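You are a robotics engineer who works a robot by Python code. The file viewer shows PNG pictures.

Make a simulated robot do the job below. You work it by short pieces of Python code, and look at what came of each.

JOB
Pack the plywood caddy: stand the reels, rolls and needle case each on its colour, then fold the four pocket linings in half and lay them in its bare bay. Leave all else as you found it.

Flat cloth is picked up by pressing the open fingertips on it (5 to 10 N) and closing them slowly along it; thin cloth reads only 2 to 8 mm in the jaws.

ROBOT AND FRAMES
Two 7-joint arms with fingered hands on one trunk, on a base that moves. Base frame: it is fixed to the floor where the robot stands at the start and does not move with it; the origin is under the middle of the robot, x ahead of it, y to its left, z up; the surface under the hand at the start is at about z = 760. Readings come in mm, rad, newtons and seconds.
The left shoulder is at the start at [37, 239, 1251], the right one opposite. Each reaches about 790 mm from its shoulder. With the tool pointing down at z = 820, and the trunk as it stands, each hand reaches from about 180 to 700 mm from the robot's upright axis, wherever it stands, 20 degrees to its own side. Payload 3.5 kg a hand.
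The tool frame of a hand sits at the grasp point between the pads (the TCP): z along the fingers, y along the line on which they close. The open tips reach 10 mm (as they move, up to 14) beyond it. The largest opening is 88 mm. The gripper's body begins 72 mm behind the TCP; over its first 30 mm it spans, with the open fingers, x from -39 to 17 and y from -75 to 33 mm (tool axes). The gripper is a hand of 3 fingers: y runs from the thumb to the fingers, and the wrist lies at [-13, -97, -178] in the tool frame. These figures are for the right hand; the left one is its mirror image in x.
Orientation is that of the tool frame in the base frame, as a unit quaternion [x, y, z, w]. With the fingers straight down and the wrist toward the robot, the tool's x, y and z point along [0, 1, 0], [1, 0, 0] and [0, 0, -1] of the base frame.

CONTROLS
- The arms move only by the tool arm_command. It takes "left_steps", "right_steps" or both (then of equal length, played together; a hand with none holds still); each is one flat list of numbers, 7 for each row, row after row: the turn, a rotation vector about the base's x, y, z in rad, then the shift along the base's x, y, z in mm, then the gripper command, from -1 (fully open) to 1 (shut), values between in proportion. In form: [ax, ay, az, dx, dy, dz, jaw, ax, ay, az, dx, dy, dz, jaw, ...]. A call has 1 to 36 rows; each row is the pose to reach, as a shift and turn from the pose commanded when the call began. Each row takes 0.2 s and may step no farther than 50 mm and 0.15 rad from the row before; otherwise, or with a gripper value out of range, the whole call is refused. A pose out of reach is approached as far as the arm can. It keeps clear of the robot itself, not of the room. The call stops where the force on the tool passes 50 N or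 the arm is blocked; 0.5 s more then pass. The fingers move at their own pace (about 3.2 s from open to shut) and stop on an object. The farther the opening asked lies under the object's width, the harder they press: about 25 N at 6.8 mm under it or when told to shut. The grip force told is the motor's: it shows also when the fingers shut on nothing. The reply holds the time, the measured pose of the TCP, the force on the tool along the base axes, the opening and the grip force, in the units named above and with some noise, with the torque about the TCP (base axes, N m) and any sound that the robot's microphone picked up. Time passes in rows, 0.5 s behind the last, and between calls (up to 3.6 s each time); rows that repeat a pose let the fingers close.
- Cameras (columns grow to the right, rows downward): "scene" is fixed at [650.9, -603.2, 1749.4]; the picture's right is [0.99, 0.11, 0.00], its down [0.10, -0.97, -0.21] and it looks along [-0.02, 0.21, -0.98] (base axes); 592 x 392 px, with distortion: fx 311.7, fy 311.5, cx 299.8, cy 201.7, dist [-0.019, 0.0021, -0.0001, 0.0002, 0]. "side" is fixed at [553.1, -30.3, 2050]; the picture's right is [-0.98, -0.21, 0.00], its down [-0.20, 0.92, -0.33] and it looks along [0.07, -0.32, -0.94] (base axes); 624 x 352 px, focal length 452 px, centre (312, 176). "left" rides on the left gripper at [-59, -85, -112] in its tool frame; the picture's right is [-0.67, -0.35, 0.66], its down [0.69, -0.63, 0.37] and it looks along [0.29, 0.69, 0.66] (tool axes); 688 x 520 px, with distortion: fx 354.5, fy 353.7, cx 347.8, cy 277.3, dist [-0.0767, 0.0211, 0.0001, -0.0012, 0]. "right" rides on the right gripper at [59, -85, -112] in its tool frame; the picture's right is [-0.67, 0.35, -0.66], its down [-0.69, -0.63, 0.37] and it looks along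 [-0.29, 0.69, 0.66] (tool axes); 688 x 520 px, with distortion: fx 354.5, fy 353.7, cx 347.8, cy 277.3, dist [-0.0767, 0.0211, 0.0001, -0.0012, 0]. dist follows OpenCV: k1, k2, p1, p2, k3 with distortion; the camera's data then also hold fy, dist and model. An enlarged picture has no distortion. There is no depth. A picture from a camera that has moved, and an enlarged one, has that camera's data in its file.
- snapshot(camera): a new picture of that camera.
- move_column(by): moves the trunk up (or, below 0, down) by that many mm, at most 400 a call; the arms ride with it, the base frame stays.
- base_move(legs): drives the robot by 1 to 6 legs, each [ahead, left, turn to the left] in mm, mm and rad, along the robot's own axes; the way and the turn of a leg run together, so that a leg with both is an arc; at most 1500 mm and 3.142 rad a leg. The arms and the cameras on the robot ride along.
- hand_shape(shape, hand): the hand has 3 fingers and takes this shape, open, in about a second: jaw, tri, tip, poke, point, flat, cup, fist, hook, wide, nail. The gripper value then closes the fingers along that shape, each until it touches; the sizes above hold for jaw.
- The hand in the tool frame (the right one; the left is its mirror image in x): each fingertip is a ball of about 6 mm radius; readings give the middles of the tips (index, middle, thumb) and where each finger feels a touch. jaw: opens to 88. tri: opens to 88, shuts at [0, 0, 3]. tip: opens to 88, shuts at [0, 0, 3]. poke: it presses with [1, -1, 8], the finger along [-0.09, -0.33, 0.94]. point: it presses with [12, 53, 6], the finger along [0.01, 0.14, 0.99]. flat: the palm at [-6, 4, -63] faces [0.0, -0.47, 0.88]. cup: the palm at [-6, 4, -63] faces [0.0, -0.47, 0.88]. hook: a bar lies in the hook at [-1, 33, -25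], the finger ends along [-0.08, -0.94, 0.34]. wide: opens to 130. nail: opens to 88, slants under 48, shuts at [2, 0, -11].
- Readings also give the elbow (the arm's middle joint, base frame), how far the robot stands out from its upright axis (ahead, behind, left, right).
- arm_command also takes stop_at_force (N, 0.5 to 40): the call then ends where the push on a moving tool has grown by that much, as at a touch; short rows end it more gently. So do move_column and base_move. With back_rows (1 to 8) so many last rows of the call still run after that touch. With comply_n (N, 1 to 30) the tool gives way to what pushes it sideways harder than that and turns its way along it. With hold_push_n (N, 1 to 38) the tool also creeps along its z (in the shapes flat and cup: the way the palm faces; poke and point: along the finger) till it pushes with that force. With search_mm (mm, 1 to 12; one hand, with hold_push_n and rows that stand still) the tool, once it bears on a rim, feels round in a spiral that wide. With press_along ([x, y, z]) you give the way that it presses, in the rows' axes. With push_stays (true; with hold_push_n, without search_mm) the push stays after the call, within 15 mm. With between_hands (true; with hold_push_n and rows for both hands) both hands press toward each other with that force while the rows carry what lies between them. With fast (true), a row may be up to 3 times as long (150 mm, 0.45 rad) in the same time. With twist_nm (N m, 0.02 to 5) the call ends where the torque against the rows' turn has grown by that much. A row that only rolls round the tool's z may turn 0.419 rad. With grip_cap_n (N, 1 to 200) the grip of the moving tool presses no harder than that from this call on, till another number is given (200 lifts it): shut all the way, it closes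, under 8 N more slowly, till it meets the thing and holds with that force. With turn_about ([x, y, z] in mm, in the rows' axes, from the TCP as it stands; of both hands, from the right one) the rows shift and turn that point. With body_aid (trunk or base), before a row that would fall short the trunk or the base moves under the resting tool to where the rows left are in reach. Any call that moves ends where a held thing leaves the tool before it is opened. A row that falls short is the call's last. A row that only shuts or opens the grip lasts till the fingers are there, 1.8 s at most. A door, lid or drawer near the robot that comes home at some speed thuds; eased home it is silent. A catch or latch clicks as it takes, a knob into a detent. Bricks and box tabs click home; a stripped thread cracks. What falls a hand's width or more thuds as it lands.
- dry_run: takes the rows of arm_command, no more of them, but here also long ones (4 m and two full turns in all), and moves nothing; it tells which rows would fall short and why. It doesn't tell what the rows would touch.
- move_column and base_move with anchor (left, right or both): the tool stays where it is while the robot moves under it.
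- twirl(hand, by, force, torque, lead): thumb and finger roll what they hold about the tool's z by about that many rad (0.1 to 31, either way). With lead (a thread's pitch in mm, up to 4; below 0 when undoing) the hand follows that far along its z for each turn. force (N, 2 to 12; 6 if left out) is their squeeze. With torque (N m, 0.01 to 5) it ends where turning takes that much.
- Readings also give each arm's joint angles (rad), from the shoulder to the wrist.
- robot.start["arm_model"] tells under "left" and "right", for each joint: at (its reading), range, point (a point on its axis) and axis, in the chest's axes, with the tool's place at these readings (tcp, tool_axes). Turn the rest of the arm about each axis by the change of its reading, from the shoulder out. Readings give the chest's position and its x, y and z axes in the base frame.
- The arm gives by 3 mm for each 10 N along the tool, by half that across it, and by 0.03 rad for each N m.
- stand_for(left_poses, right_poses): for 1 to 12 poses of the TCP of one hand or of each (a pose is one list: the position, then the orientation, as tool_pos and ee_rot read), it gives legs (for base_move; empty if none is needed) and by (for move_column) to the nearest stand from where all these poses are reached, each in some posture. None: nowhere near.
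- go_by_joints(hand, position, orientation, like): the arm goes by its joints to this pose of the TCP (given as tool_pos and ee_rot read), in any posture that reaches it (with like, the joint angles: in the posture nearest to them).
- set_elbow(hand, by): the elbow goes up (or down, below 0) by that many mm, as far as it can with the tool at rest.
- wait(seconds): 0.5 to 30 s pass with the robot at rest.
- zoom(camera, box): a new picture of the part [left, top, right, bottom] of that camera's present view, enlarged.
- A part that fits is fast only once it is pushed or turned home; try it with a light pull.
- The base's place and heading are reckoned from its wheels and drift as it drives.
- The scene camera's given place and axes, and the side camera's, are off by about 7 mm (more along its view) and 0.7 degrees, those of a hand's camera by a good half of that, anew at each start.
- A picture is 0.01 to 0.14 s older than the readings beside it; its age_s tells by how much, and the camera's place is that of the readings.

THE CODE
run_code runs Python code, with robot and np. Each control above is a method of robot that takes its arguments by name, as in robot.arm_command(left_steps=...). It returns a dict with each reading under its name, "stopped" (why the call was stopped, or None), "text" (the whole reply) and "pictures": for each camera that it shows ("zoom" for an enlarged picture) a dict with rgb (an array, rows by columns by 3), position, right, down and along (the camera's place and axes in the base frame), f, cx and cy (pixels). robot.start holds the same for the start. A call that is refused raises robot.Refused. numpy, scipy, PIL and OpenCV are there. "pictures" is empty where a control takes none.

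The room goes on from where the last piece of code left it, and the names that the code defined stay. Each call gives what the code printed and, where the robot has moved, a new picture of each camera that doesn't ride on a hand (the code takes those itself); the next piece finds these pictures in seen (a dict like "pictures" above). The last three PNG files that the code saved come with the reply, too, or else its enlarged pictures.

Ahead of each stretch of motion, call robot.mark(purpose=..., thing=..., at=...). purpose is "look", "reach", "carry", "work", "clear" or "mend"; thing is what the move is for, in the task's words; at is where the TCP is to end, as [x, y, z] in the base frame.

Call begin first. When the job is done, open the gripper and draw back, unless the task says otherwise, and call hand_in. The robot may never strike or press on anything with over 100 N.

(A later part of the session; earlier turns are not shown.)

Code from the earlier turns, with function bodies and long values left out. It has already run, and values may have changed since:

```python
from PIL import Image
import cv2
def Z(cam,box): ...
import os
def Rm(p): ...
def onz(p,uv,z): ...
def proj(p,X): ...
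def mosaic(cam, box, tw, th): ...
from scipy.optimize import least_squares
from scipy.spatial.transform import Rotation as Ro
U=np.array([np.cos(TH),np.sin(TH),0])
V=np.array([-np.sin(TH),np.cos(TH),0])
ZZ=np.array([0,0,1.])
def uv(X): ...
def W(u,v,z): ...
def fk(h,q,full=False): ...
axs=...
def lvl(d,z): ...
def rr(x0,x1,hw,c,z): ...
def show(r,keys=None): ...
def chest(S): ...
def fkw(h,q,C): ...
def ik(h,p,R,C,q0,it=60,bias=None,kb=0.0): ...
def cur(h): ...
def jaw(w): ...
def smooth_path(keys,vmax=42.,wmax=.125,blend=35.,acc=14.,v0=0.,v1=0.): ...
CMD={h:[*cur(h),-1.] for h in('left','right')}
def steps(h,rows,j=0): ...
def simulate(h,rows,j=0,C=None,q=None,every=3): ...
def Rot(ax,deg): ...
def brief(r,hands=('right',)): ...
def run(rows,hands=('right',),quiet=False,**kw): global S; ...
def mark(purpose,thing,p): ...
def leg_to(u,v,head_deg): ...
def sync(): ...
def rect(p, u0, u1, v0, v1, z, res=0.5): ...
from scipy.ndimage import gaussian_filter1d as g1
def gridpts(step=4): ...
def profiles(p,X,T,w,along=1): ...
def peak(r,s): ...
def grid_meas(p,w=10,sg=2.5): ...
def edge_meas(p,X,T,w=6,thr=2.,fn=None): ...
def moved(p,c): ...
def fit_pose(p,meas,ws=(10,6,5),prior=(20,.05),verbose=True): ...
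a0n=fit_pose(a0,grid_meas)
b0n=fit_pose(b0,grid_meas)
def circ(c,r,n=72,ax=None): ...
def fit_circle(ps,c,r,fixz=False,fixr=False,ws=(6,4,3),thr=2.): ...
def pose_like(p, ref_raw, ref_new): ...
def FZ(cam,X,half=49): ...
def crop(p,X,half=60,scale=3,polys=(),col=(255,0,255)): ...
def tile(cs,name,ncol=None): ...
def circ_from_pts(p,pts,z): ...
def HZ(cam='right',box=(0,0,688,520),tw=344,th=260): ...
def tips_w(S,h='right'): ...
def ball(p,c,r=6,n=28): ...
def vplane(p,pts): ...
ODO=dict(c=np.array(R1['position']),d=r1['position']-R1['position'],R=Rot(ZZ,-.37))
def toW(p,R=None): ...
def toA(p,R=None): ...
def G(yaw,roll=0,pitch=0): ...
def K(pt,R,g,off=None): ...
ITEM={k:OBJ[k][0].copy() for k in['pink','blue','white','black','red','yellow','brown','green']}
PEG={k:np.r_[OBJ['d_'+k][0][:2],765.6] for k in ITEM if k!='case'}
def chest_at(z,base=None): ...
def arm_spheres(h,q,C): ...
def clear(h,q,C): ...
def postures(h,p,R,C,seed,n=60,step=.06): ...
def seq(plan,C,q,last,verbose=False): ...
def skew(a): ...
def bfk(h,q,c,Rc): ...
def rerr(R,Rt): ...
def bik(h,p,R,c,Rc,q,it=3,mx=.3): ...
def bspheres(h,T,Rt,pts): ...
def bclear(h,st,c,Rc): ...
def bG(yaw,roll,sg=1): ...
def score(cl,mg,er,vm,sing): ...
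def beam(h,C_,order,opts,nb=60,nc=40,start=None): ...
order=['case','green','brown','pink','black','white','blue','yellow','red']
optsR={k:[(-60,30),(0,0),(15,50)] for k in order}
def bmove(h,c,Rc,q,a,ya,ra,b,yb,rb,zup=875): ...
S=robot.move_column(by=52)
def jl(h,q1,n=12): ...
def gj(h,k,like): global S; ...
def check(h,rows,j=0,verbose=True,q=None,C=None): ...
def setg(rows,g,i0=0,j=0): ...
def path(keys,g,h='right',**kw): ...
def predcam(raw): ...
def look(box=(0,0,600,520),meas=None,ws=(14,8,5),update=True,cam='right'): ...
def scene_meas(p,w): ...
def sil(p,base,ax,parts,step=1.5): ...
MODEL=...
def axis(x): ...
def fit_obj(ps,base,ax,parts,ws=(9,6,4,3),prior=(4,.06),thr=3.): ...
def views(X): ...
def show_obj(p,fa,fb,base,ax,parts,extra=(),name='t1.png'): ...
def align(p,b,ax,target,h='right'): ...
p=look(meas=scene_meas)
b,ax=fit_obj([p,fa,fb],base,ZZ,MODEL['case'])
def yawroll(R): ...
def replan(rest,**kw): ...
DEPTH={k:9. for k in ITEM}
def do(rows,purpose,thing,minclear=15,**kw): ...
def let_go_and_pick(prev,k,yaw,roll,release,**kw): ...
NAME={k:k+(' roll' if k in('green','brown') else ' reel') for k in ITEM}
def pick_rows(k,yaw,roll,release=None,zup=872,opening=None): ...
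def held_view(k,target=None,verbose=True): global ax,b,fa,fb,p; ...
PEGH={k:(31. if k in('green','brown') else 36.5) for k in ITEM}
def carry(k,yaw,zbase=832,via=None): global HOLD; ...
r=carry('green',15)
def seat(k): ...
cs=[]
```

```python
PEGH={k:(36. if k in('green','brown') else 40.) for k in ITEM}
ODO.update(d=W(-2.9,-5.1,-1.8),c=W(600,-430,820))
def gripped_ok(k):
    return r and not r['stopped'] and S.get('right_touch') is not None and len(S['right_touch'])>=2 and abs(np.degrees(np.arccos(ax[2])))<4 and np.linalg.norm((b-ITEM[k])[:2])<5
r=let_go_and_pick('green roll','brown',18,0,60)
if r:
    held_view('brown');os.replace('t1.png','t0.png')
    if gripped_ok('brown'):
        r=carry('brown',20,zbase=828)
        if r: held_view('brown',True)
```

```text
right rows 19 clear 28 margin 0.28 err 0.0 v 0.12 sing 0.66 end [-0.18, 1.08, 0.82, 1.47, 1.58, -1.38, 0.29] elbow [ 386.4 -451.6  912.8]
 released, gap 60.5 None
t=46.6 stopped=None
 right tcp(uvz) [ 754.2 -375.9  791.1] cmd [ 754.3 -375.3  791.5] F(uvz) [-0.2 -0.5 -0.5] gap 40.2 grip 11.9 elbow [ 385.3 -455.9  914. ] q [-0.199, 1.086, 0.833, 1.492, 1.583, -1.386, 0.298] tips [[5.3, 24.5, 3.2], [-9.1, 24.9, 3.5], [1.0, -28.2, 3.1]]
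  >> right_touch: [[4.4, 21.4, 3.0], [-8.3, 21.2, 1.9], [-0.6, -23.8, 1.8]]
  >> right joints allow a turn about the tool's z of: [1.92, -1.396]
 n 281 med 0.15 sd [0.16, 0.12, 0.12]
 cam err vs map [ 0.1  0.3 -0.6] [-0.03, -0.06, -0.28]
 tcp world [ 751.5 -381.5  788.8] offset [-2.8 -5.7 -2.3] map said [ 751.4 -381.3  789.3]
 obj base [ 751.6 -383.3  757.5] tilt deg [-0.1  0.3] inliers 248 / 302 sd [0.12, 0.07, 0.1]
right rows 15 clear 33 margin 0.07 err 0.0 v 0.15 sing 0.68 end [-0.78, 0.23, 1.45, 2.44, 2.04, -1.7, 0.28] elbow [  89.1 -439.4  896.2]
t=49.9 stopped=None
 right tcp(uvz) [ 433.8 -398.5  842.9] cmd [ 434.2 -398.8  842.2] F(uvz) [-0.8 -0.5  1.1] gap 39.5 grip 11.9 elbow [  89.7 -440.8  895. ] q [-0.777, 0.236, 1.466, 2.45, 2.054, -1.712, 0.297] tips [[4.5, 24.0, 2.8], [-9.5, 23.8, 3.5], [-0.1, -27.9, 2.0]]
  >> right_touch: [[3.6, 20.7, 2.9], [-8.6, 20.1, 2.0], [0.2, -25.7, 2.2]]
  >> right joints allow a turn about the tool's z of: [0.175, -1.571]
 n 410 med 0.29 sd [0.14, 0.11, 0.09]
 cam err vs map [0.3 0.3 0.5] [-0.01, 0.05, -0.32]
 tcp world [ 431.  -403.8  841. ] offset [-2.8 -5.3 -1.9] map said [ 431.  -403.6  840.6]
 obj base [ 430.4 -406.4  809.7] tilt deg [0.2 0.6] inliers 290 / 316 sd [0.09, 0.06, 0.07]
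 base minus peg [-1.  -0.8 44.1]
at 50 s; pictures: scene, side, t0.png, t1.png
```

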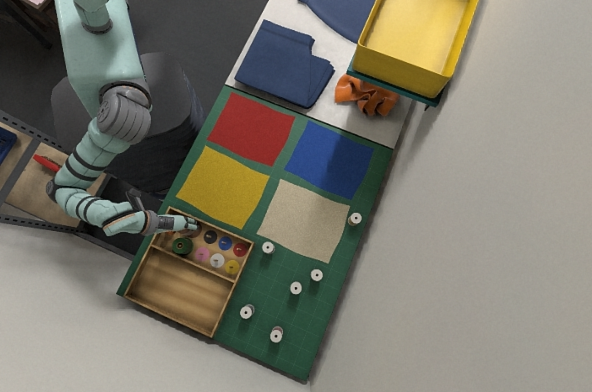

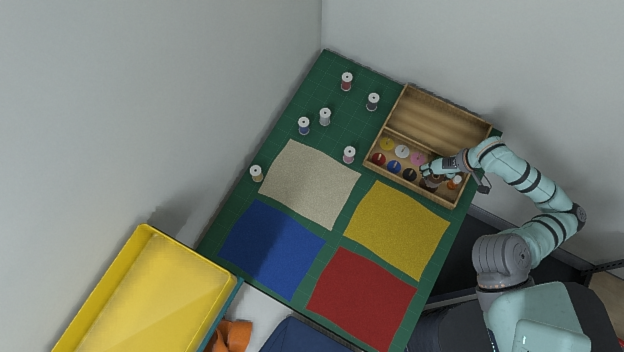

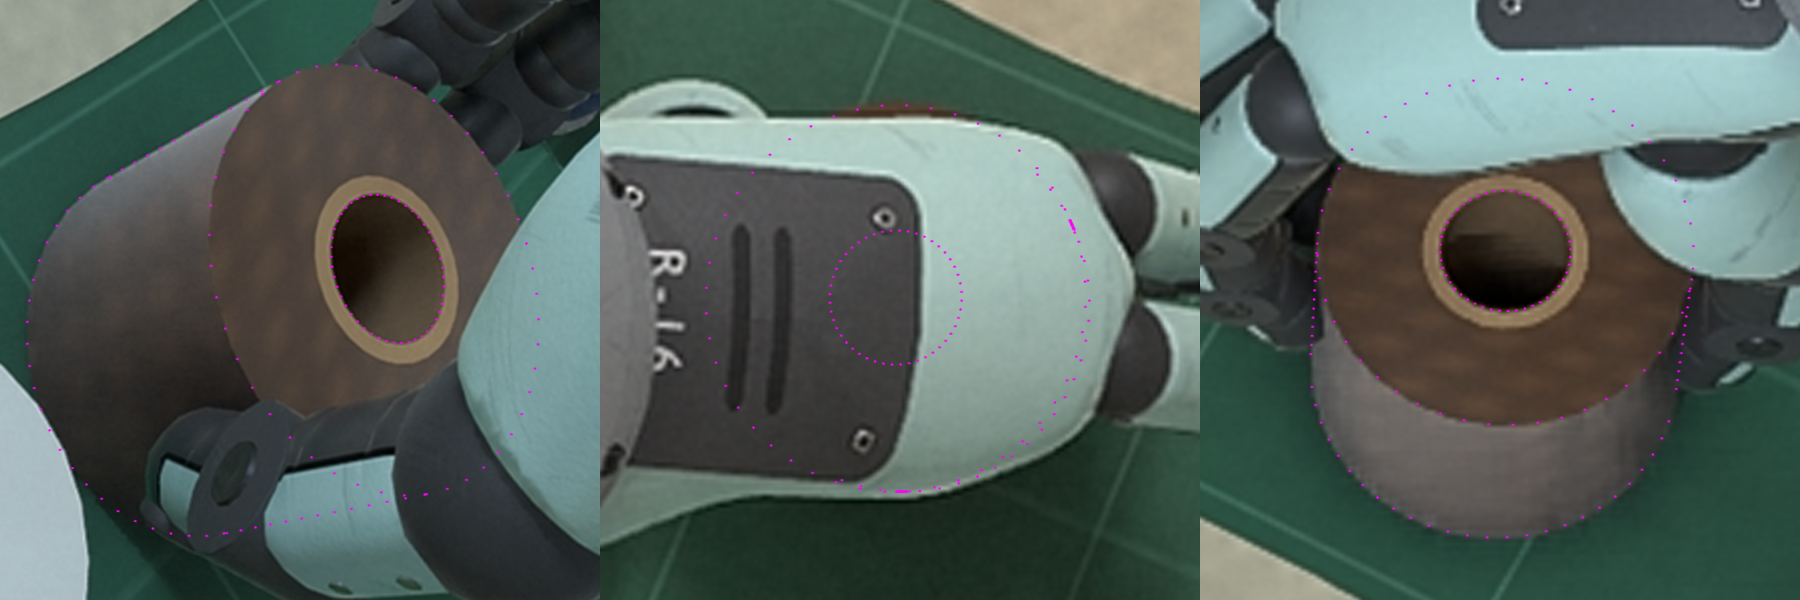

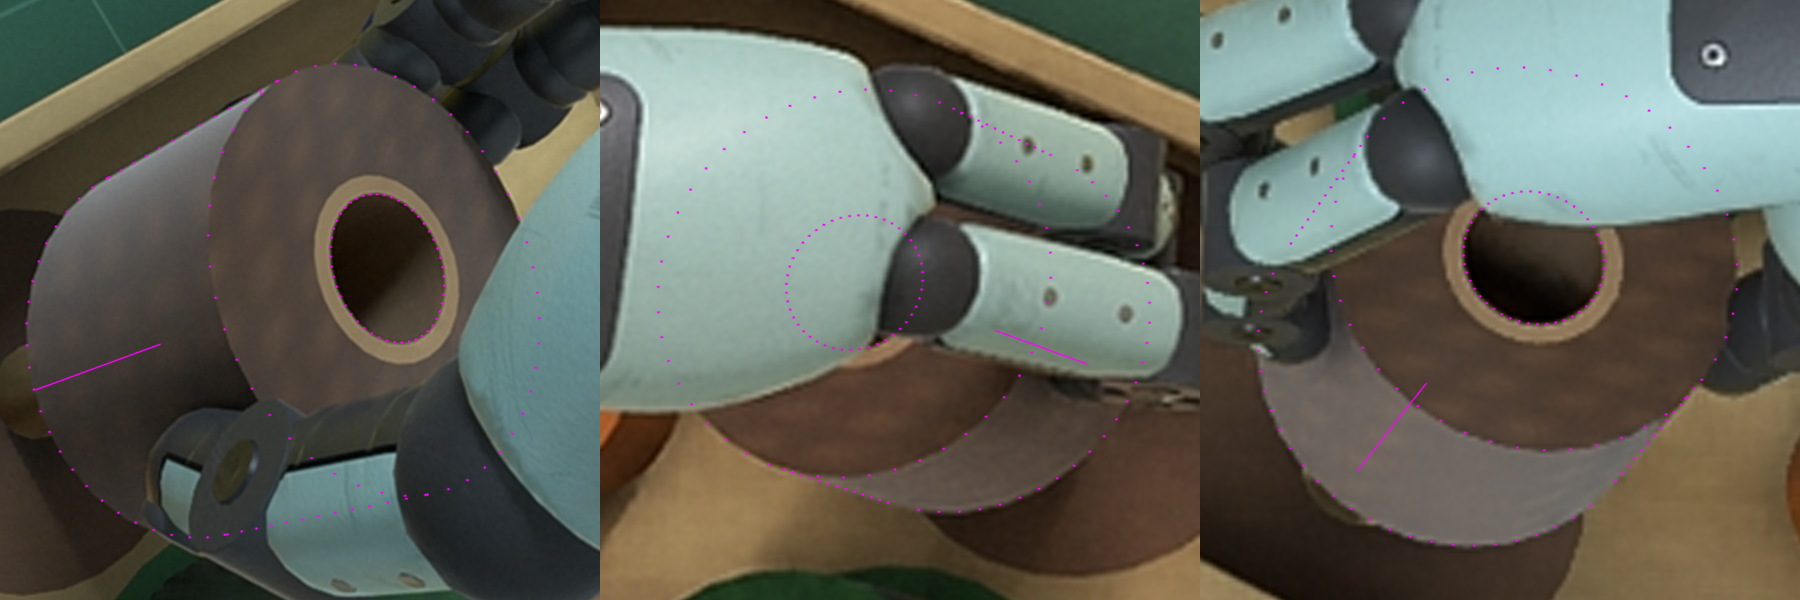

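```python
seat('brown')
optsR['pink']=[(-20,35),(0,0),(10,45)]
hist=replan(order[3:])
```

```text
right rows 11 clear 50 margin 0.08 err 0.0 v 0.02 sing 1.64 end [-0.66, 0.14, 1.37, 2.41, 1.92, -1.73, 0.19] elbow [  90.  -410.3  854.2]
t=52.5 stopped=None
 right tcp(uvz) [ 434.  -398.5  798.5] cmd [ 434.9 -398.2  797.5] F(uvz) [ 0.9 -0.3  3.6] gap 39.2 grip 11.5 elbow [  88.4 -411.9  856. ] q [-0.665, 0.133, 1.375, 2.424, 1.925, -1.73, 0.194] tips [[4.5, 24.0, 2.8], [-8.6, 25.2, 2.7], [-0.5, -28.0, 2.6]]
  >> right_touch: [[2.9, 21.5, 2.9], [-9.2, 20.8, 2.3], [-0.5, -24.6, 1.9]]
  >> right joints allow a turn about the tool's z of: [0.175, -4.014]
 n 313 med 0.29 sd [0.18, 0.09, 0.07]
 cam err vs map [0.4 0.8 0.1] [-0.06, 0.05, -0.31]
 tcp world [ 431.4 -403.7  796.6] offset [-2.6 -5.2 -1.9] map said [ 431.3 -403.8  796.6]
 obj base [ 431.  -406.5  765.6] tilt deg [-0.1  0.1] inliers 266 / 296 sd [0.11, 0.08, 0.09]
 base minus peg [-0.5 -1.   0. ]
0.62 [('pink', 31, 0, 20, 0.62, 20), ('black', -15, 0, 23, 1.4, 44), ('white', -2, 0, 30, 1.4, 61), ('blue', 5, 0, 18, 1.33, 61), ('yellow', -7, 27, 17, 1.12, 54), ('red', -43, 24, 17, 1.4, 46)]
at 52 s; pictures: scene, side, t1.png
```

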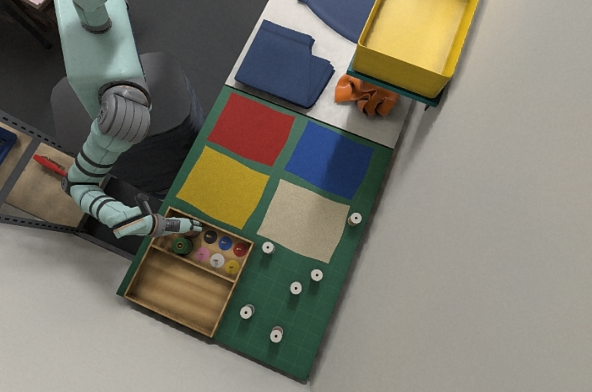

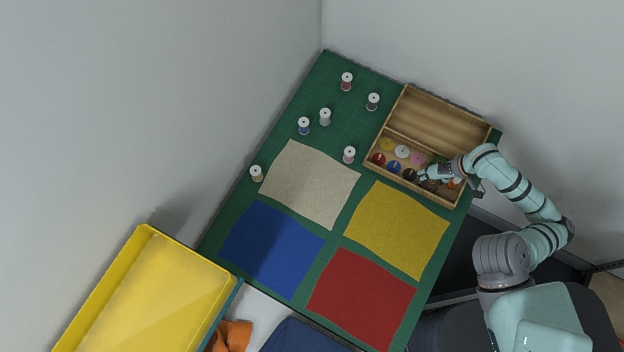

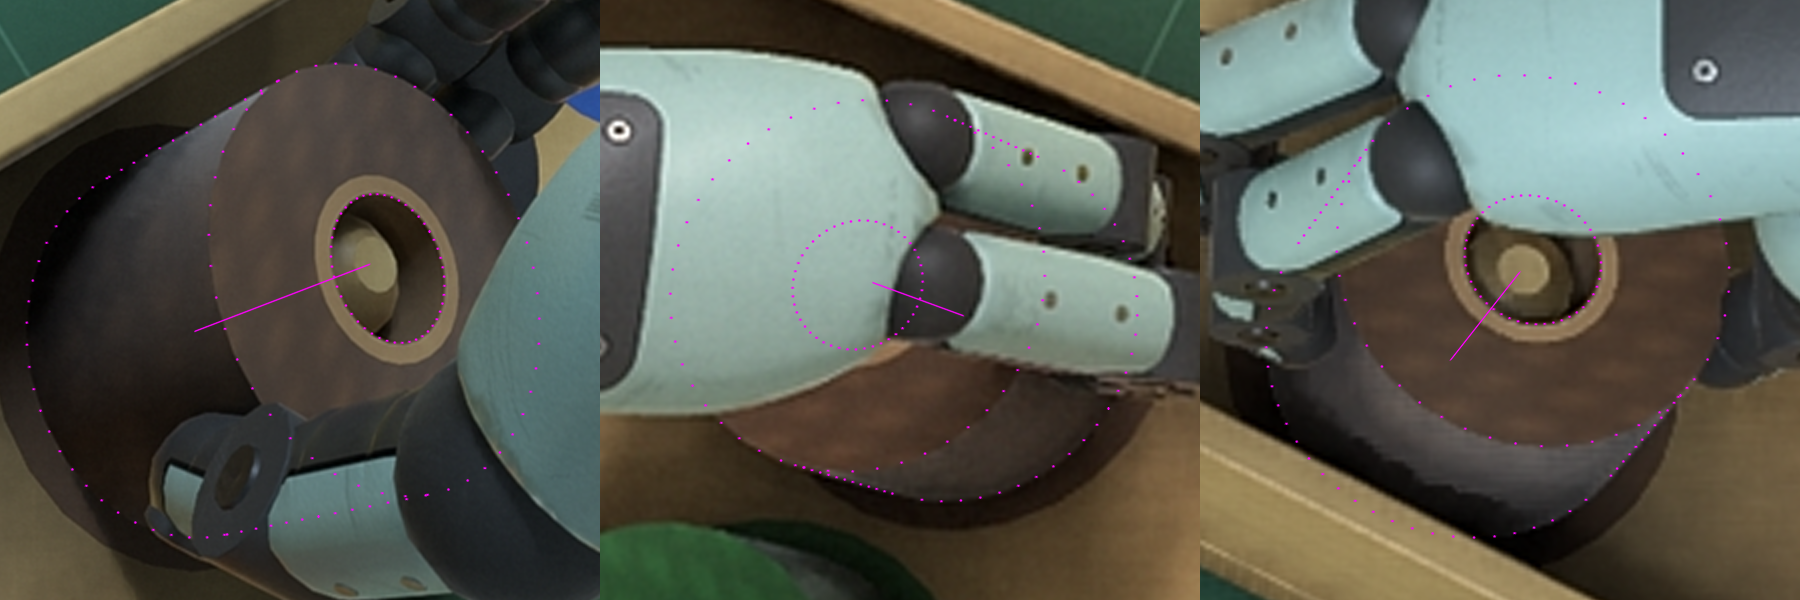

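```python
for k in['pink','blue','white','black','red','yellow']: DEPTH[k]=10.5
OFF=np.array([-1.5,-.3,3.0])
MODEL['reel']=[(0,2.5,16.5,'b'),(55.5,58,16.5,'tb'),(57,58,4.1,'t')]
r=let_go_and_pick('brown roll','pink',15,0,58,zup=876)
if r:
    held_view('pink');os.replace('t1.png','t0.png')
    if gripped_ok('pink'):
        r=carry('pink',22,zbase=822)
        if r: held_view('pink',True)
```

```text
right rows 16 clear 38 margin 0.08 err 0.0 v 0.13 sing 0.80 end [-0.42, 0.98, 0.95, 1.85, 1.56, -1.43, 0.55] elbow [ 327.2 -480.3  918.5]
 released, gap 57.0 None
t=59.1 stopped=None
 right tcp(uvz) [ 683.4 -360.1  809.8] cmd [ 683.7 -359.5  809.9] F(uvz) [-1.1  0.2  1.5] gap 22.0 grip 8.8 elbow [ 326.2 -485.   921. ] q [-0.436, 0.981, 0.956, 1.861, 1.56, -1.424, 0.557] tips [[5.3, 15.3, 3.2], [-10.1, 16.9, 4.6], [0.8, -19.2, 3.0]]
  >> right_touch: [[2.3, 14.2, 2.2], [-7.9, 13.2, 3.4], [-0.8, -13.8, 2.1]]
  >> right joints allow a turn about the tool's z of: [1.745, -1.745]
 n 402 med 0.14 sd [0.14, 0.12, 0.08]
 cam err vs map [ 0.1  0.5 -0.1] [-0.02, 0.04, -0.28]
 tcp world [ 680.7 -365.8  807.8] offset [-2.7 -5.7 -2. ] map said [ 680.8 -365.7  807.9]
 obj base [ 681.1 -366.2  757.5] tilt deg [-0. -1.] inliers 243 / 271 sd [0.09, 0.09, 0.1]
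right rows 12 clear 44 margin 0.37 err 0.0 v 0.09 sing 0.80 end [-0.76, 0.5, 1.46, 2.12, 2.07, -1.71, 0.19] elbow [ 151.9 -482.1  921.8]
t=61.8 stopped=stopped in row 12 (right hand): the held thing left the tool; the commanded pose is now the measured one
 right tcp(uvz) [ 496.5 -457.9  867.1] cmd [ 496.5 -457.9  867.1] F(uvz) [-0.   0.8  0.4] gap 11.5 grip 0.1 elbow [ 151.8 -484.8  923. ] q [-0.77, 0.504, 1.482, 2.131, 2.089, -1.719, 0.209] tips [[5.2, 8.9, 3.6], [-8.7, 9.3, 2.0], [1.3, -7.7, 1.1]]
  >> right joints allow a turn about the tool's z of: [1.745, -1.222]
  >> stopped in row 12 (right hand): the held thing left the tool; the commanded pose is now the measured one
 n 754 med 0.16 sd [0.12, 0.08, 0.07]
 cam err vs map [0.3 1.  0.4] [-0.04, 0.09, -0.39]
 tcp world [ 493.6 -463.1  865.3] offset [-2.9 -5.2 -1.8] map said [ 493.6 -463.3  865.1]
 obj base [ 492.3 -462.1  814.3] tilt deg [ 1.5 -1.6] inliers 74 / 121 sd [0.34, 0.45, 0.18]
 base minus peg [-2.   2.3 48.7]
at 62 s; pictures: scene, side, t0.png, t1.png
```

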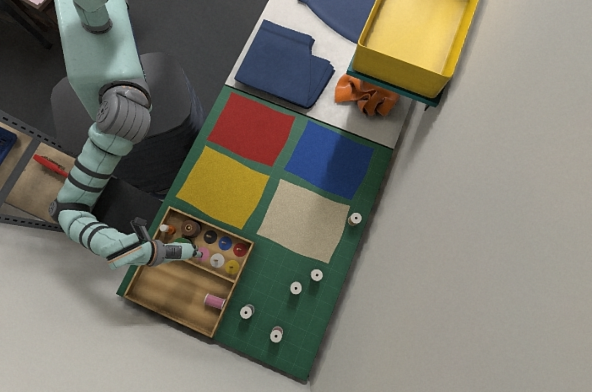

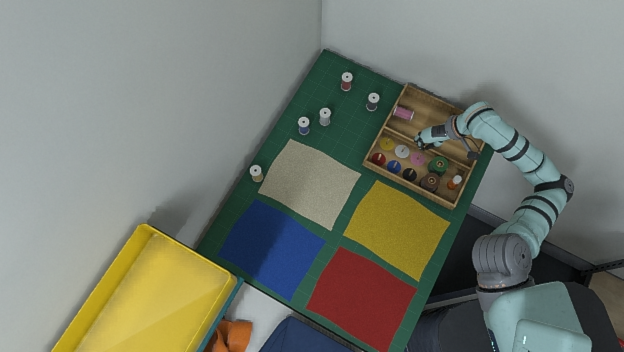

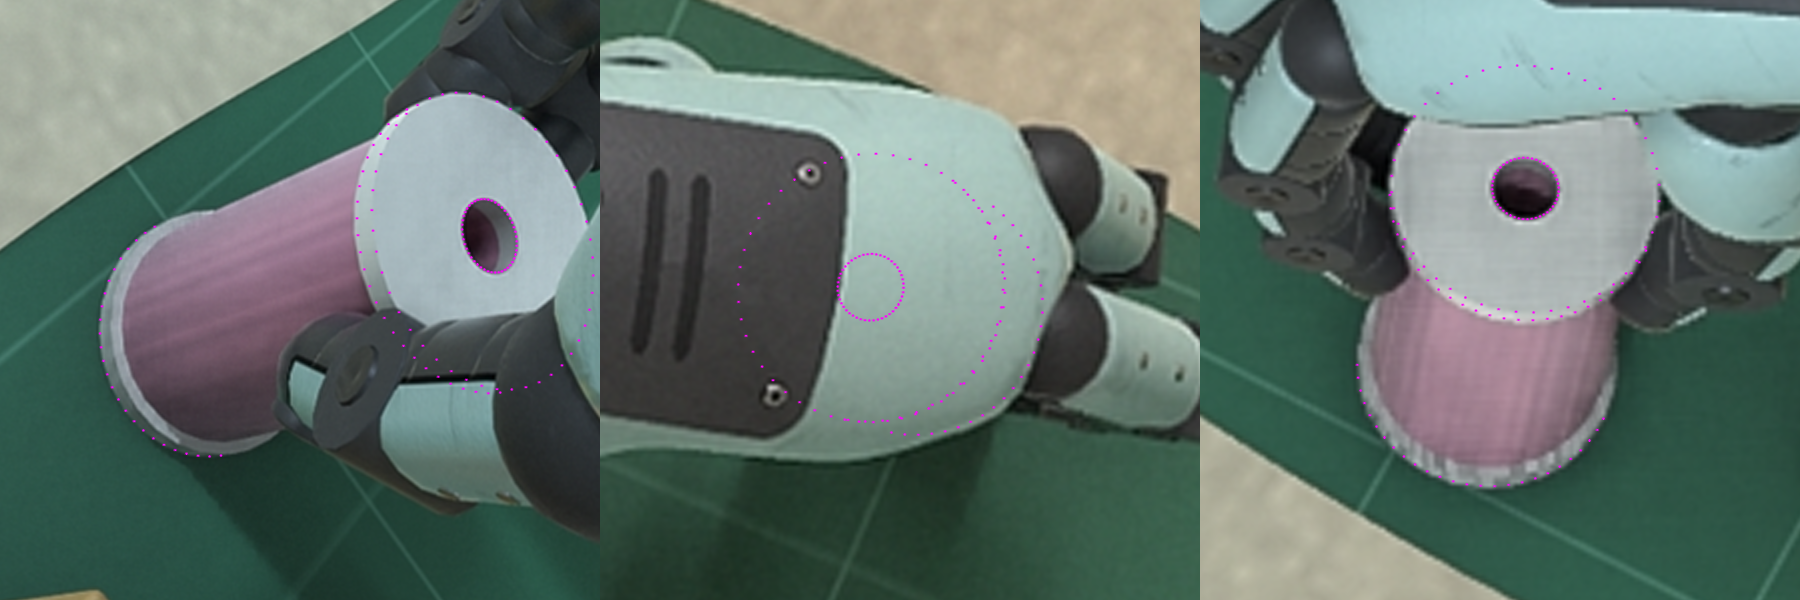

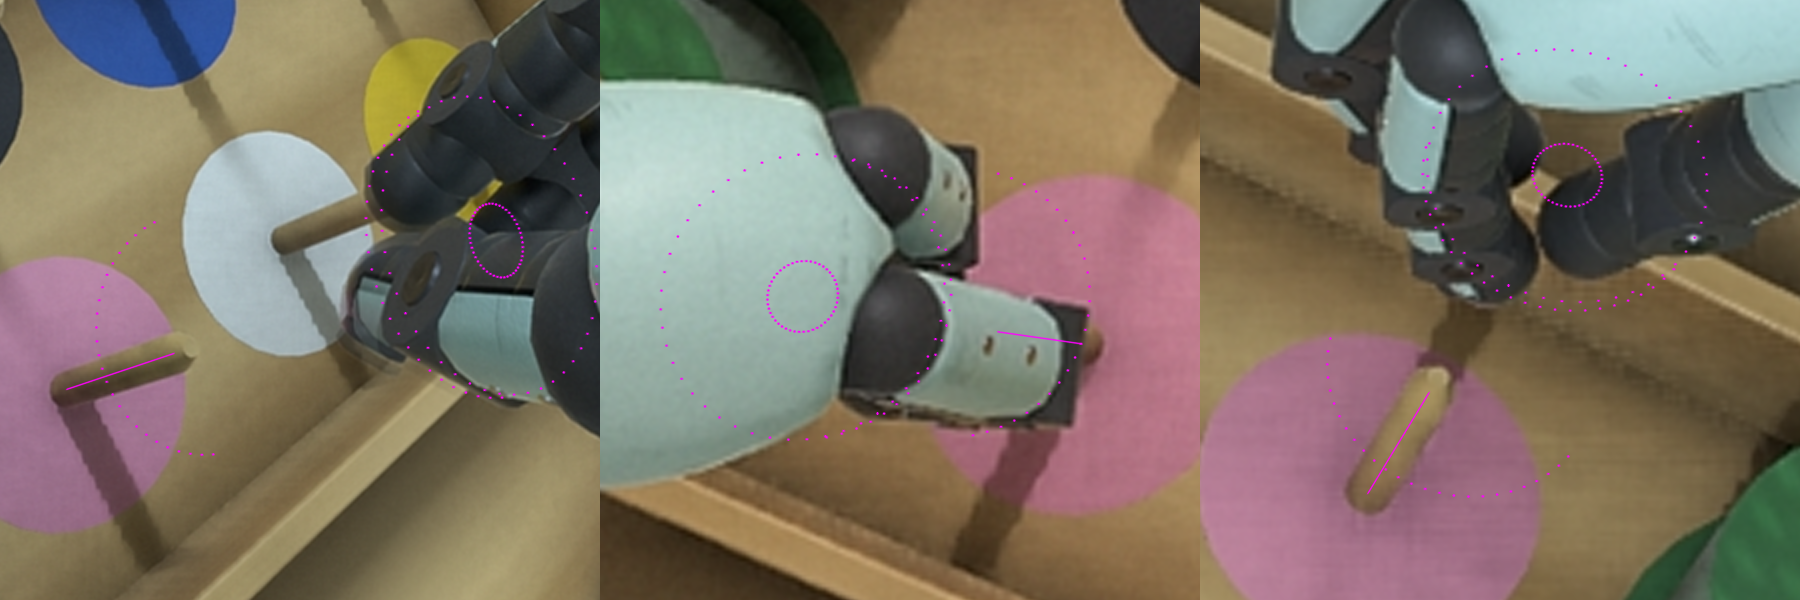

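```python
print(S['text'])
c0=onz(pose_like(seen['scene'],None,a0n),(214,301),782)[0];print(uv(c0))
fa,fb=views(c0)
tile([crop(fa,c0,110,4),crop(fb,c0,110,4)],'t2.png')
A2=pose_like(mosaic('scene',[115,200,260,340],98,65),None,a0n)
im,_,_=rect(A2,320,660,-690,-350,766,.4);Image.fromarray(im).save('t3.png')
Image.fromarray(p['rgb']).save('t4.png')
```

```text
clock: 61.8
left_tool_pos: [302.2, 410.9, 988.0]
left_ee_rot: [0.528, 0.821, 0.182, 0.118]
left_wrist_force: [0.2, -0.5, -1.5]
left_wrist_torque: [0.2, -0.18, -0.01]
left_finger_gap: 87.5
left_grasp_force: 0.2
left_shape: jaw
left_fingertips: [[-4.9, 49.4, 1.2], [9.0, 49.8, 2.7], [0.5, -50.2, 0.6]]
left_joint angles: [0.042, 1.593, 0.618, 2.405, 1.36, -1.319, 1.372]
left_elbow: [-113.0, 454.0, 1037.0]
right_tool_pos: [345.0, -580.7, 867.1]
right_ee_rot: [0.674, 0.739, -0.01, 0.004]
right_wrist_force: [0.2, 0.8, 0.4]
right_wrist_torque: [0.02, 0.02, -0.1]
right_finger_gap: 11.5
right_grasp_force: 0.1
right_shape: jaw
right_fingertips: [[5.2, 8.9, 3.6], [-8.7, 9.3, 2.0], [1.3, -7.7, 1.1]]
right_joint angles: [-0.77, 0.504, 1.482, 2.131, 2.089, -1.719, 0.209]
right_elbow: [7.0, -508.0, 923.0]
right joints allow a turn about the tool's z of: [1.745, -1.222]
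trunk travel left (down, up): [-120.0, 335.0]
robot x, y, heading: [-6.5, -95.3, 0.422]
stands out: [540.0, 260.0, 610.0, 620.0]
chest position: [45.8, -67.8, 1032.3]
chest axes: [[0.872, 0.3931, -0.2916], [-0.4109, 0.9117, 0.0002], [0.2659, 0.1197, 0.9565]]
stopped in row 12 (right hand): the held thing left the tool; the commanded pose is now the measured one
[ 593.8 -575.   782. ]
at 62 s; pictures: t2.png, t3.png, t4.png
```

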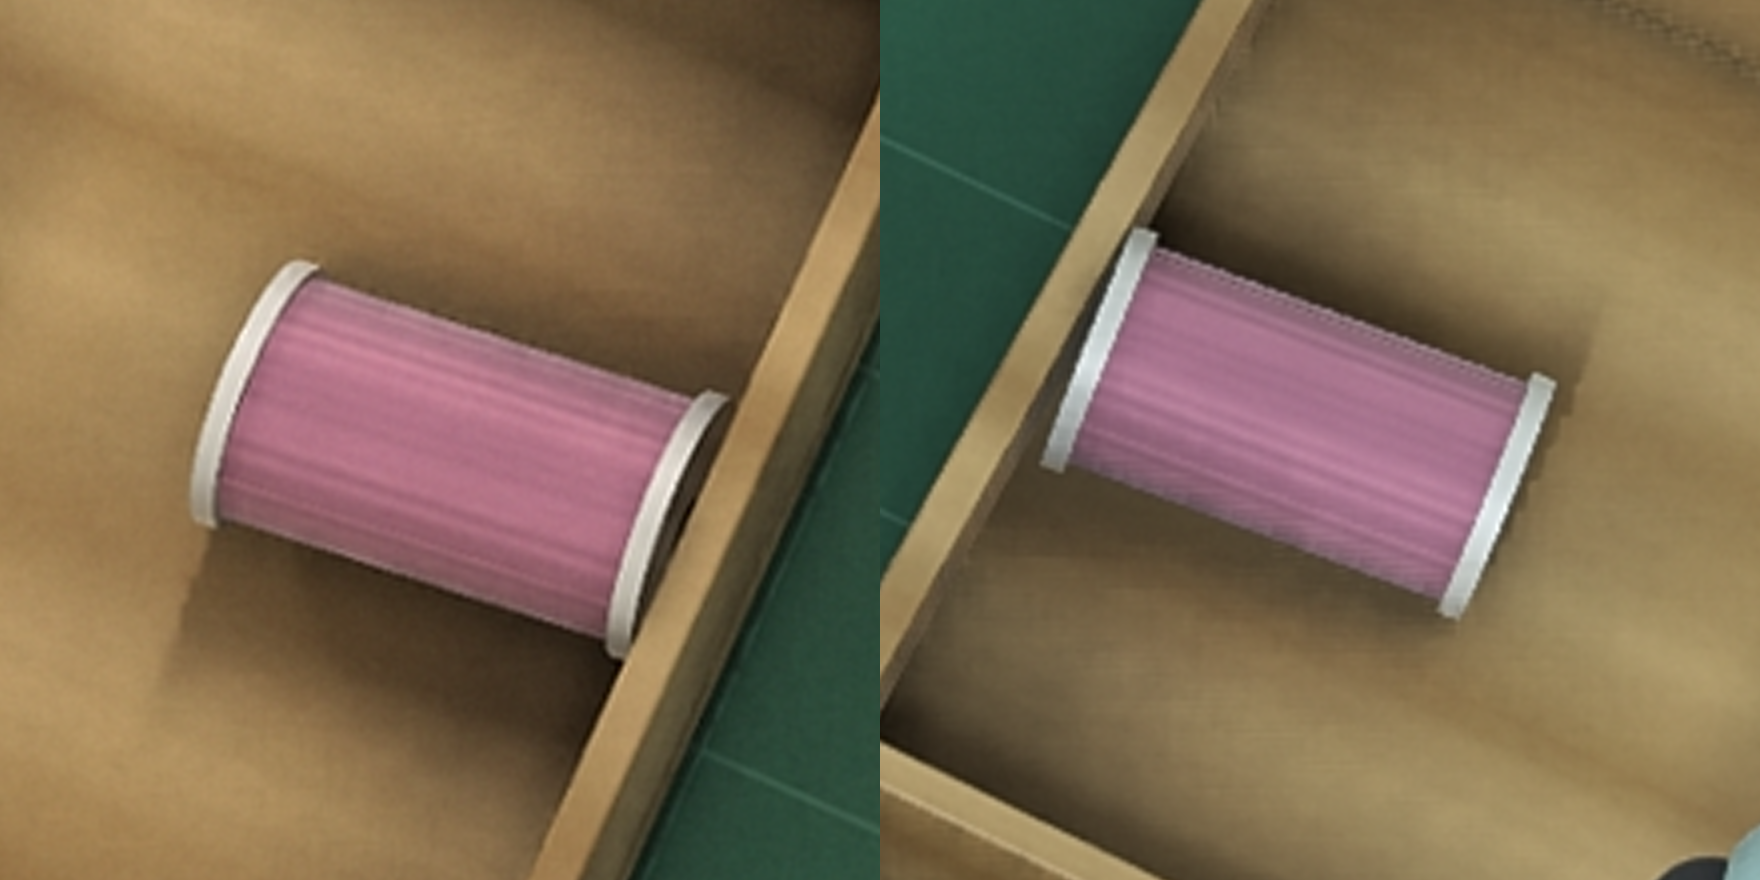

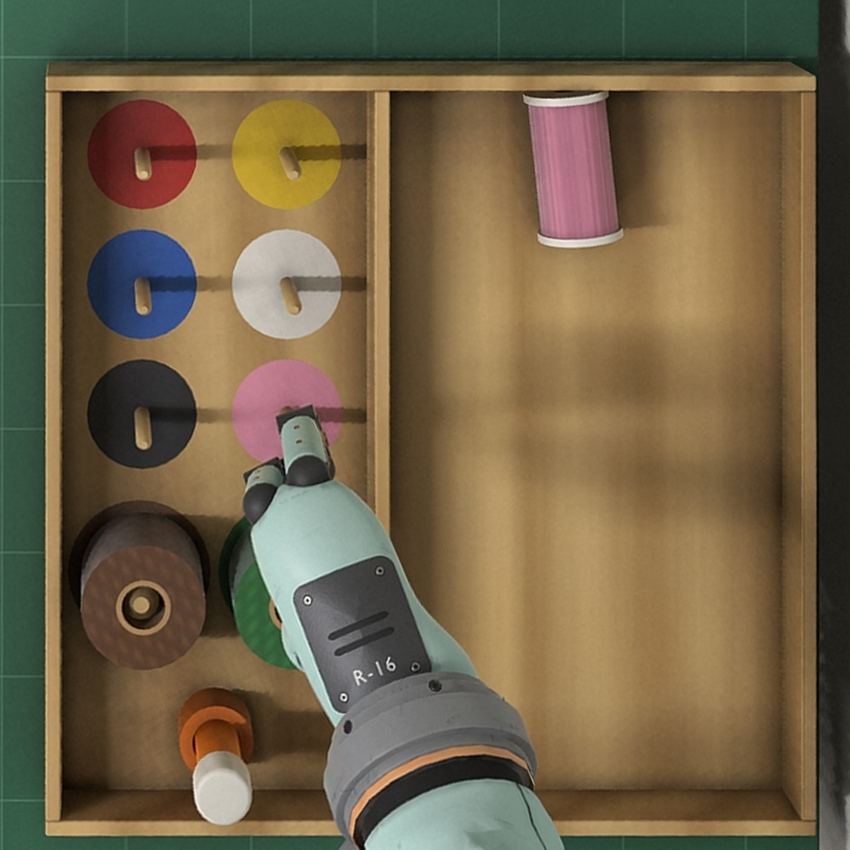

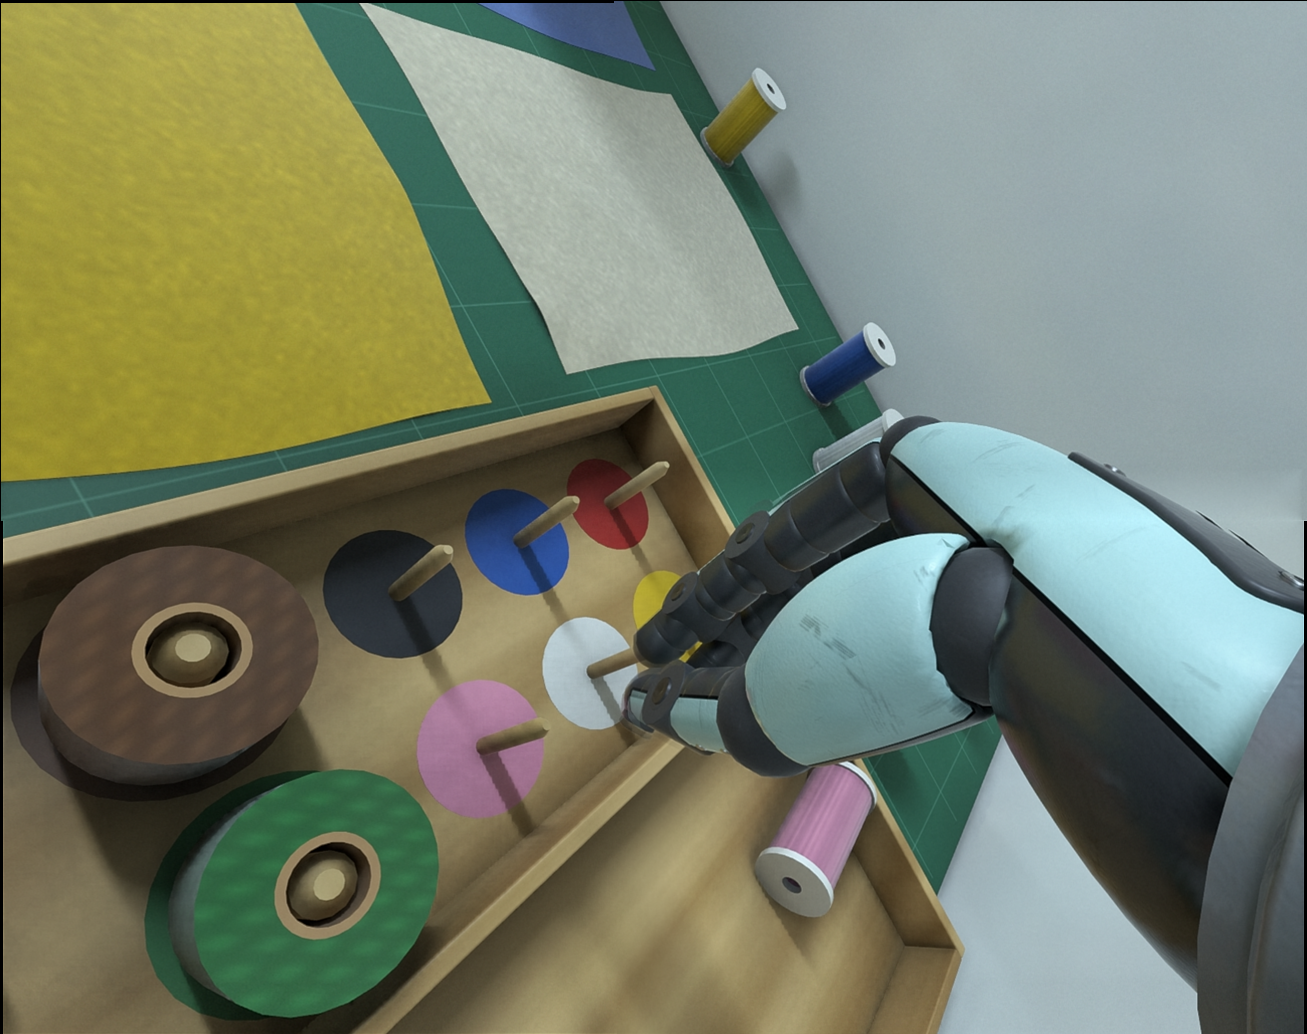

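```python
def fit_obj2(ps,base,ax,parts,ws=(9,6,4,3),thr=3.):
    e1=np.cross(ax,[.3,.2,.9] if abs(ax[2])<.5 else U);e1/=np.linalg.norm(e1);e2=np.cross(ax,e1)
    A=lambda x:(ax+e1*x[3]+e2*x[4])/np.linalg.norm(ax+e1*x[3]+e2*x[4])
    x0=np.r_[base,0,0];x=x0.copy()
    for w in ws:
        M=[edge_meas(p,*sil(p,x[:3],A(x),parts),max(3,w*p.get('wk',1)),thr) for p in ps]
        f=lambda x:np.concatenate([((proj(p,sil(p,x[:3],A(x),parts)[0])-m)*n).sum(1)[ok] for p,(ok,m,n) in zip(ps,M)]+[(x[:3]-x0[:3])/4,x[3:]/.06])
        s=least_squares(f,x,loss='cauchy',f_scale=.7,x_scale=[1,1,1,.02,.02]);x=s.x
    print(' base',uv(x[:3]),'axis',np.round(uv(A(x)),3).tolist(),'inl',int((np.abs(s.fun)<1).sum()),len(s.fun));return x[:3],A(x)
MODEL['reel']=[(0,2.5,16.5,'b'),(3,55,15.0,'s'),(55.5,58,16.5,'tb'),(57,58,4.1,'t')]
c0=W(597,-575,782);hz=Z('right',[395,370,500,490]);
for k in('position','right','down','along'): hz[k]=p[k]
axl=-(U*np.cos(.09)+V*np.sin(.09))
bl,axl=fit_obj2([p,fa,fb],c0-axl*29,axl,MODEL['reel'])
tile([crop(f,c0,h,300/h,[sil(f,bl,axl,MODEL['reel'],3)[0]]) for f,h in((hz,250),(fa,75),(fb,75))],'t1.png')
def unwrap(f,base,ax,e1,z0=8,z1=46):
    e2=np.cross(ax,e1);th=np.radians(np.arange(0,360,.5));zz=np.arange(z0,z1,.5)
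    nrm=np.cos(th)[:,None]*e1+np.sin(th)[:,None]*e2;X=base+zz[None,:,None]*ax+15.0*nrm[:,None,:]
    q=proj(f,X.reshape(-1,3)).reshape(len(th),len(zz),2).astype(np.float32)
    im=cv2.remap(f['rgb'],q[...,0],q[...,1],cv2.INTER_CUBIC).astype(float)
    d=f['position']-X[:,len(zz)//2];d-=np.outer(d@ax,ax);d/=np.linalg.norm(d,axis=1)[:,None];vis=(d*nrm).sum(1)>.42
    return im,vis
def prof(im,vis,pink=True):
    y=np.log(im.sum(2)+1);m=((im[...,0]>im[...,1]*1.12)&(im[...,0]>60) if pink else np.ones(y.shape,bool))&vis[:,None]
    yy=y-g1(y,10,0,mode='wrap');ok=cv2.erode(m.astype(np.uint8),np.ones((9,3)))>0
    s=np.where(ok,yy,np.nan);good=ok.sum(1)>12
    o=np.zeros(len(y));o[good]=np.nanmedian(s[good],axis=1);o=(o-g1(o,10,mode='wrap'))*good
    return g1(o,1.2,mode='wrap'),good
# the standing reel as the hand camera saw it at the grasp
old=np.array(Image.open('t0.png'))[:,:600,:3].copy();Rt_=G(15);rel=p['Rt'].T@(p['position']-p['tcp']);Rr_=Rt_@p['Rt'].T@Rm(p)
po=dict(rgb=old,position=W(680.7,-365.8,807.8)+Rt_@rel,right=Rr_[:,0],down=Rr_[:,1],along=Rr_[:,2],f=p['f']*2,cx=0,cy=0)
bo=W(681.1,-366.2,757.5);ao=ZZ-V*.017;cc=proj(po,bo+ao*22)[0];po['cx']=300-cc[0];po['cy']=300-cc[1]
bo,ao=fit_obj2([po],bo,ao,MODEL['reel'],ws=(10,6,4))
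eo=np.cross(V,ao);eo/=np.linalg.norm(eo);el=np.cross(V,axl);el/=np.linalg.norm(el)
ST=[prof(*unwrap(po,bo,ao,eo,8,40)),prof(*unwrap(b0n,ITEM['pink']-ZZ*58,ZZ,U,6,24))]
LY=[prof(*unwrap(f,bl,axl,el,14,46)) for f in(hz,fa,fb)]
import matplotlib;matplotlib.use('Agg');import matplotlib.pyplot as plt
fig,axs=plt.subplots(3,1,figsize=(14,7))
for o,g_ in ST: axs[0].plot(np.arange(720)/2,np.where(g_,o,np.nan))
for o,g_ in LY: axs[1].plot(np.arange(720)/2,np.where(g_,o,np.nan))
def merge(L):
    w=sum(g_.astype(float) for o,g_ in L);return sum(o/np.std(o[g_]) for o,g_ in L)/np.maximum(w,1),w>0
s_,sg_=merge(ST);l_,lg_=merge(LY)
for nm,(l,lg) in(('near end is top',(l_,lg_)),('far end is top',(l_[::-1],lg_[::-1]))):
    cs=[]
    for k in range(720):
        a_,m_=np.roll(l,k),np.roll(lg,k)&sg_;cs.append(np.corrcoef(a_[m_],s_[m_])[0,1]*np.sqrt(m_.sum()/200) if m_.sum()>70 else 0)
    axs[2].plot(np.arange(720)/2,cs,label=nm);print(nm,np.max(cs),np.argmax(cs)/2)
axs[2].legend();fig.savefig('t2.png',dpi=90)
```

```text
base [ 626.2 -573.4  781. ] axis [-0.995, -0.096, 0.017] inl 483 588
 base [ 680.7 -366.   757.8] axis [0.003, -0.02, 1.0] inl 128 189
Traceback (most recent call last):
  File "code41", line 38, in <module>
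    import matplotlib;matplotlib.use('Agg');import matplotlib.pyplot as plt
    ^^^^^^^^^^^^^^^^^
ModuleNotFoundError: No module named 'matplotlib'
at 62 s; pictures: t1.png
```

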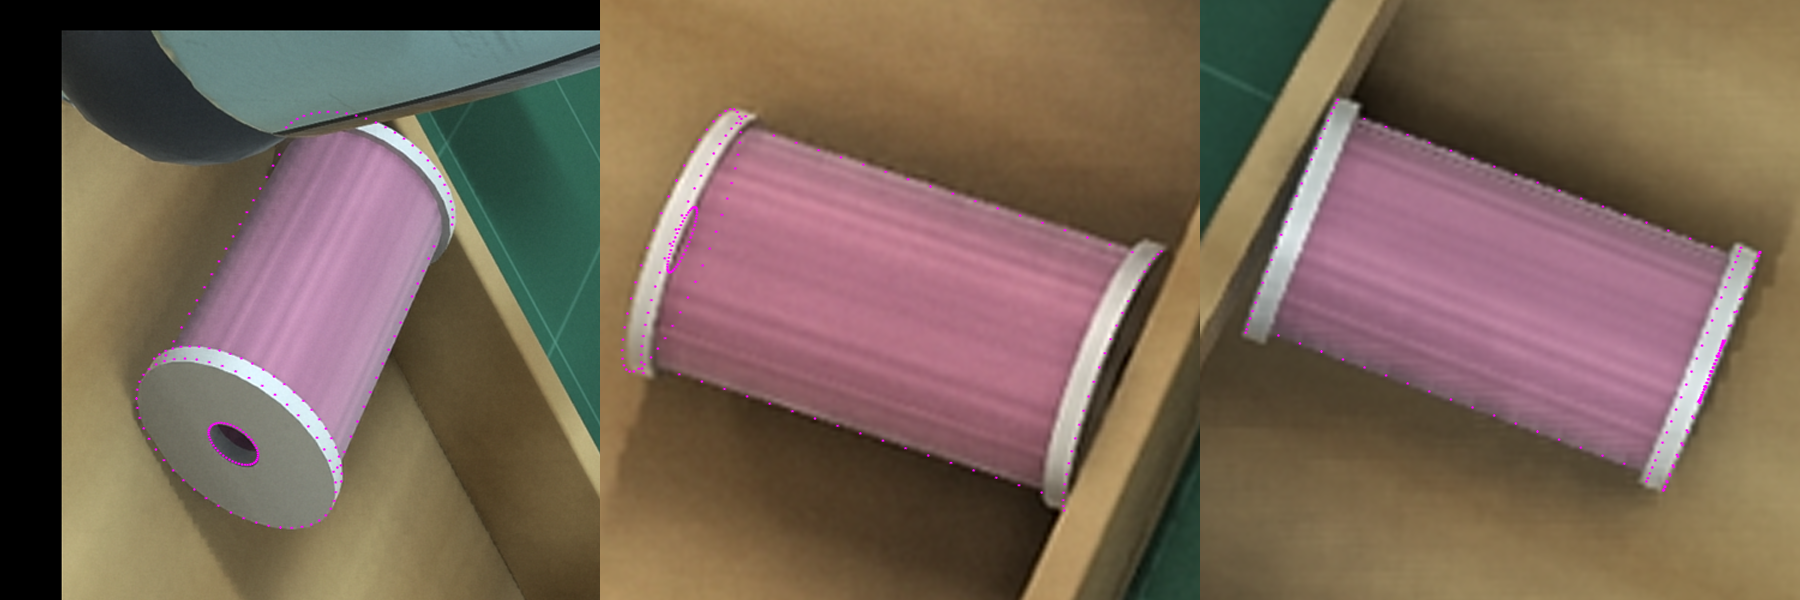

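```python
def plot(rows,name,w=1440,h=220):
    ims=[]
    for L in rows:
        im=np.full((h,w,3),255,np.uint8);mx=max(np.nanmax(np.abs(y)) for y in L)
        for y,c in zip(L,[(200,0,0),(0,130,0),(0,0,220),(0,0,0)]):
            for i in range(len(y)-1):
                if np.isfinite(y[i]) and np.isfinite(y[i+1]): cv2.line(im,(int(i*w/len(y)),int(h/2-y[i]/mx*h*.47)),(int((i+1)*w/len(y)),int(h/2-y[i+1]/mx*h*.47)),c,1,cv2.LINE_AA)
        im[-1]=0;ims.append(im)
    Image.fromarray(np.vstack(ims)).save(name)
def prof(im,vis,pink=True):
    y=np.log(im.sum(2)+1);m=((im[...,0]>im[...,1]*1.08)&(im[...,2]>im[...,1]*1.02)&(im[...,0]>60) if pink else np.ones(y.shape,bool))&vis[:,None]
    m=cv2.erode(m.astype(np.uint8),np.ones((7,3)))>0
    yy=y-g1(y*m,12,0,mode='wrap')/g1(m*1.,12,0,mode='wrap').clip(1e-3)
    s=np.where(m,yy,np.nan);good=m.sum(1)>12
    o=np.zeros(len(y));o[good]=np.nanmedian(s[good],axis=1);o=(o-g1(o,12,mode='wrap'))*good
    return g1(o,1.2,mode='wrap'),good
ST=[prof(*unwrap(po,bo,ao,eo,8,40)),prof(*unwrap(b0n,ITEM['pink']-ZZ*58,ZZ,U,6,24))]
LY=[prof(*unwrap(f,bl,axl,el,14,46)) for f in(hz,fa,fb)]
def merge(L):
    w=sum(g_.astype(float) for o,g_ in L);return sum(o/np.std(o[g_]) for o,g_ in L)/np.maximum(w,1),w>0
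s_,sg_=merge(ST[:1]);l_,lg_=merge(LY);CS=[];AL=[]
for nm,(l,lg) in(('near end is top',(l_,lg_)),('far end is top',(l_[::-1],lg_[::-1]))):
    cs=[]
    for k in range(720):
        a_,m_=np.roll(l,k),np.roll(lg,k)&sg_;cs.append(np.corrcoef(a_[m_],s_[m_])[0,1]*np.sqrt(m_.sum()/200) if m_.sum()>70 else 0)
    CS.append(np.array(cs));k=int(np.argmax(cs));print(nm,np.max(cs),k/2,(np.roll(lg,k)&sg_).sum()/2);AL.append([np.where(sg_,s_,np.nan),np.where(np.roll(lg,k),np.roll(l,k),np.nan)])
plot([[np.where(g_,o,np.nan) for o,g_ in ST],[np.where(g_,o,np.nan) for o,g_ in LY],CS]+AL,'t2.png')
```

```text
near end is top 0.7812364975050772 175.0 92.5
far end is top 0.7479552253167729 121.5 71.5
at 62 s; pictures: t2.png
```

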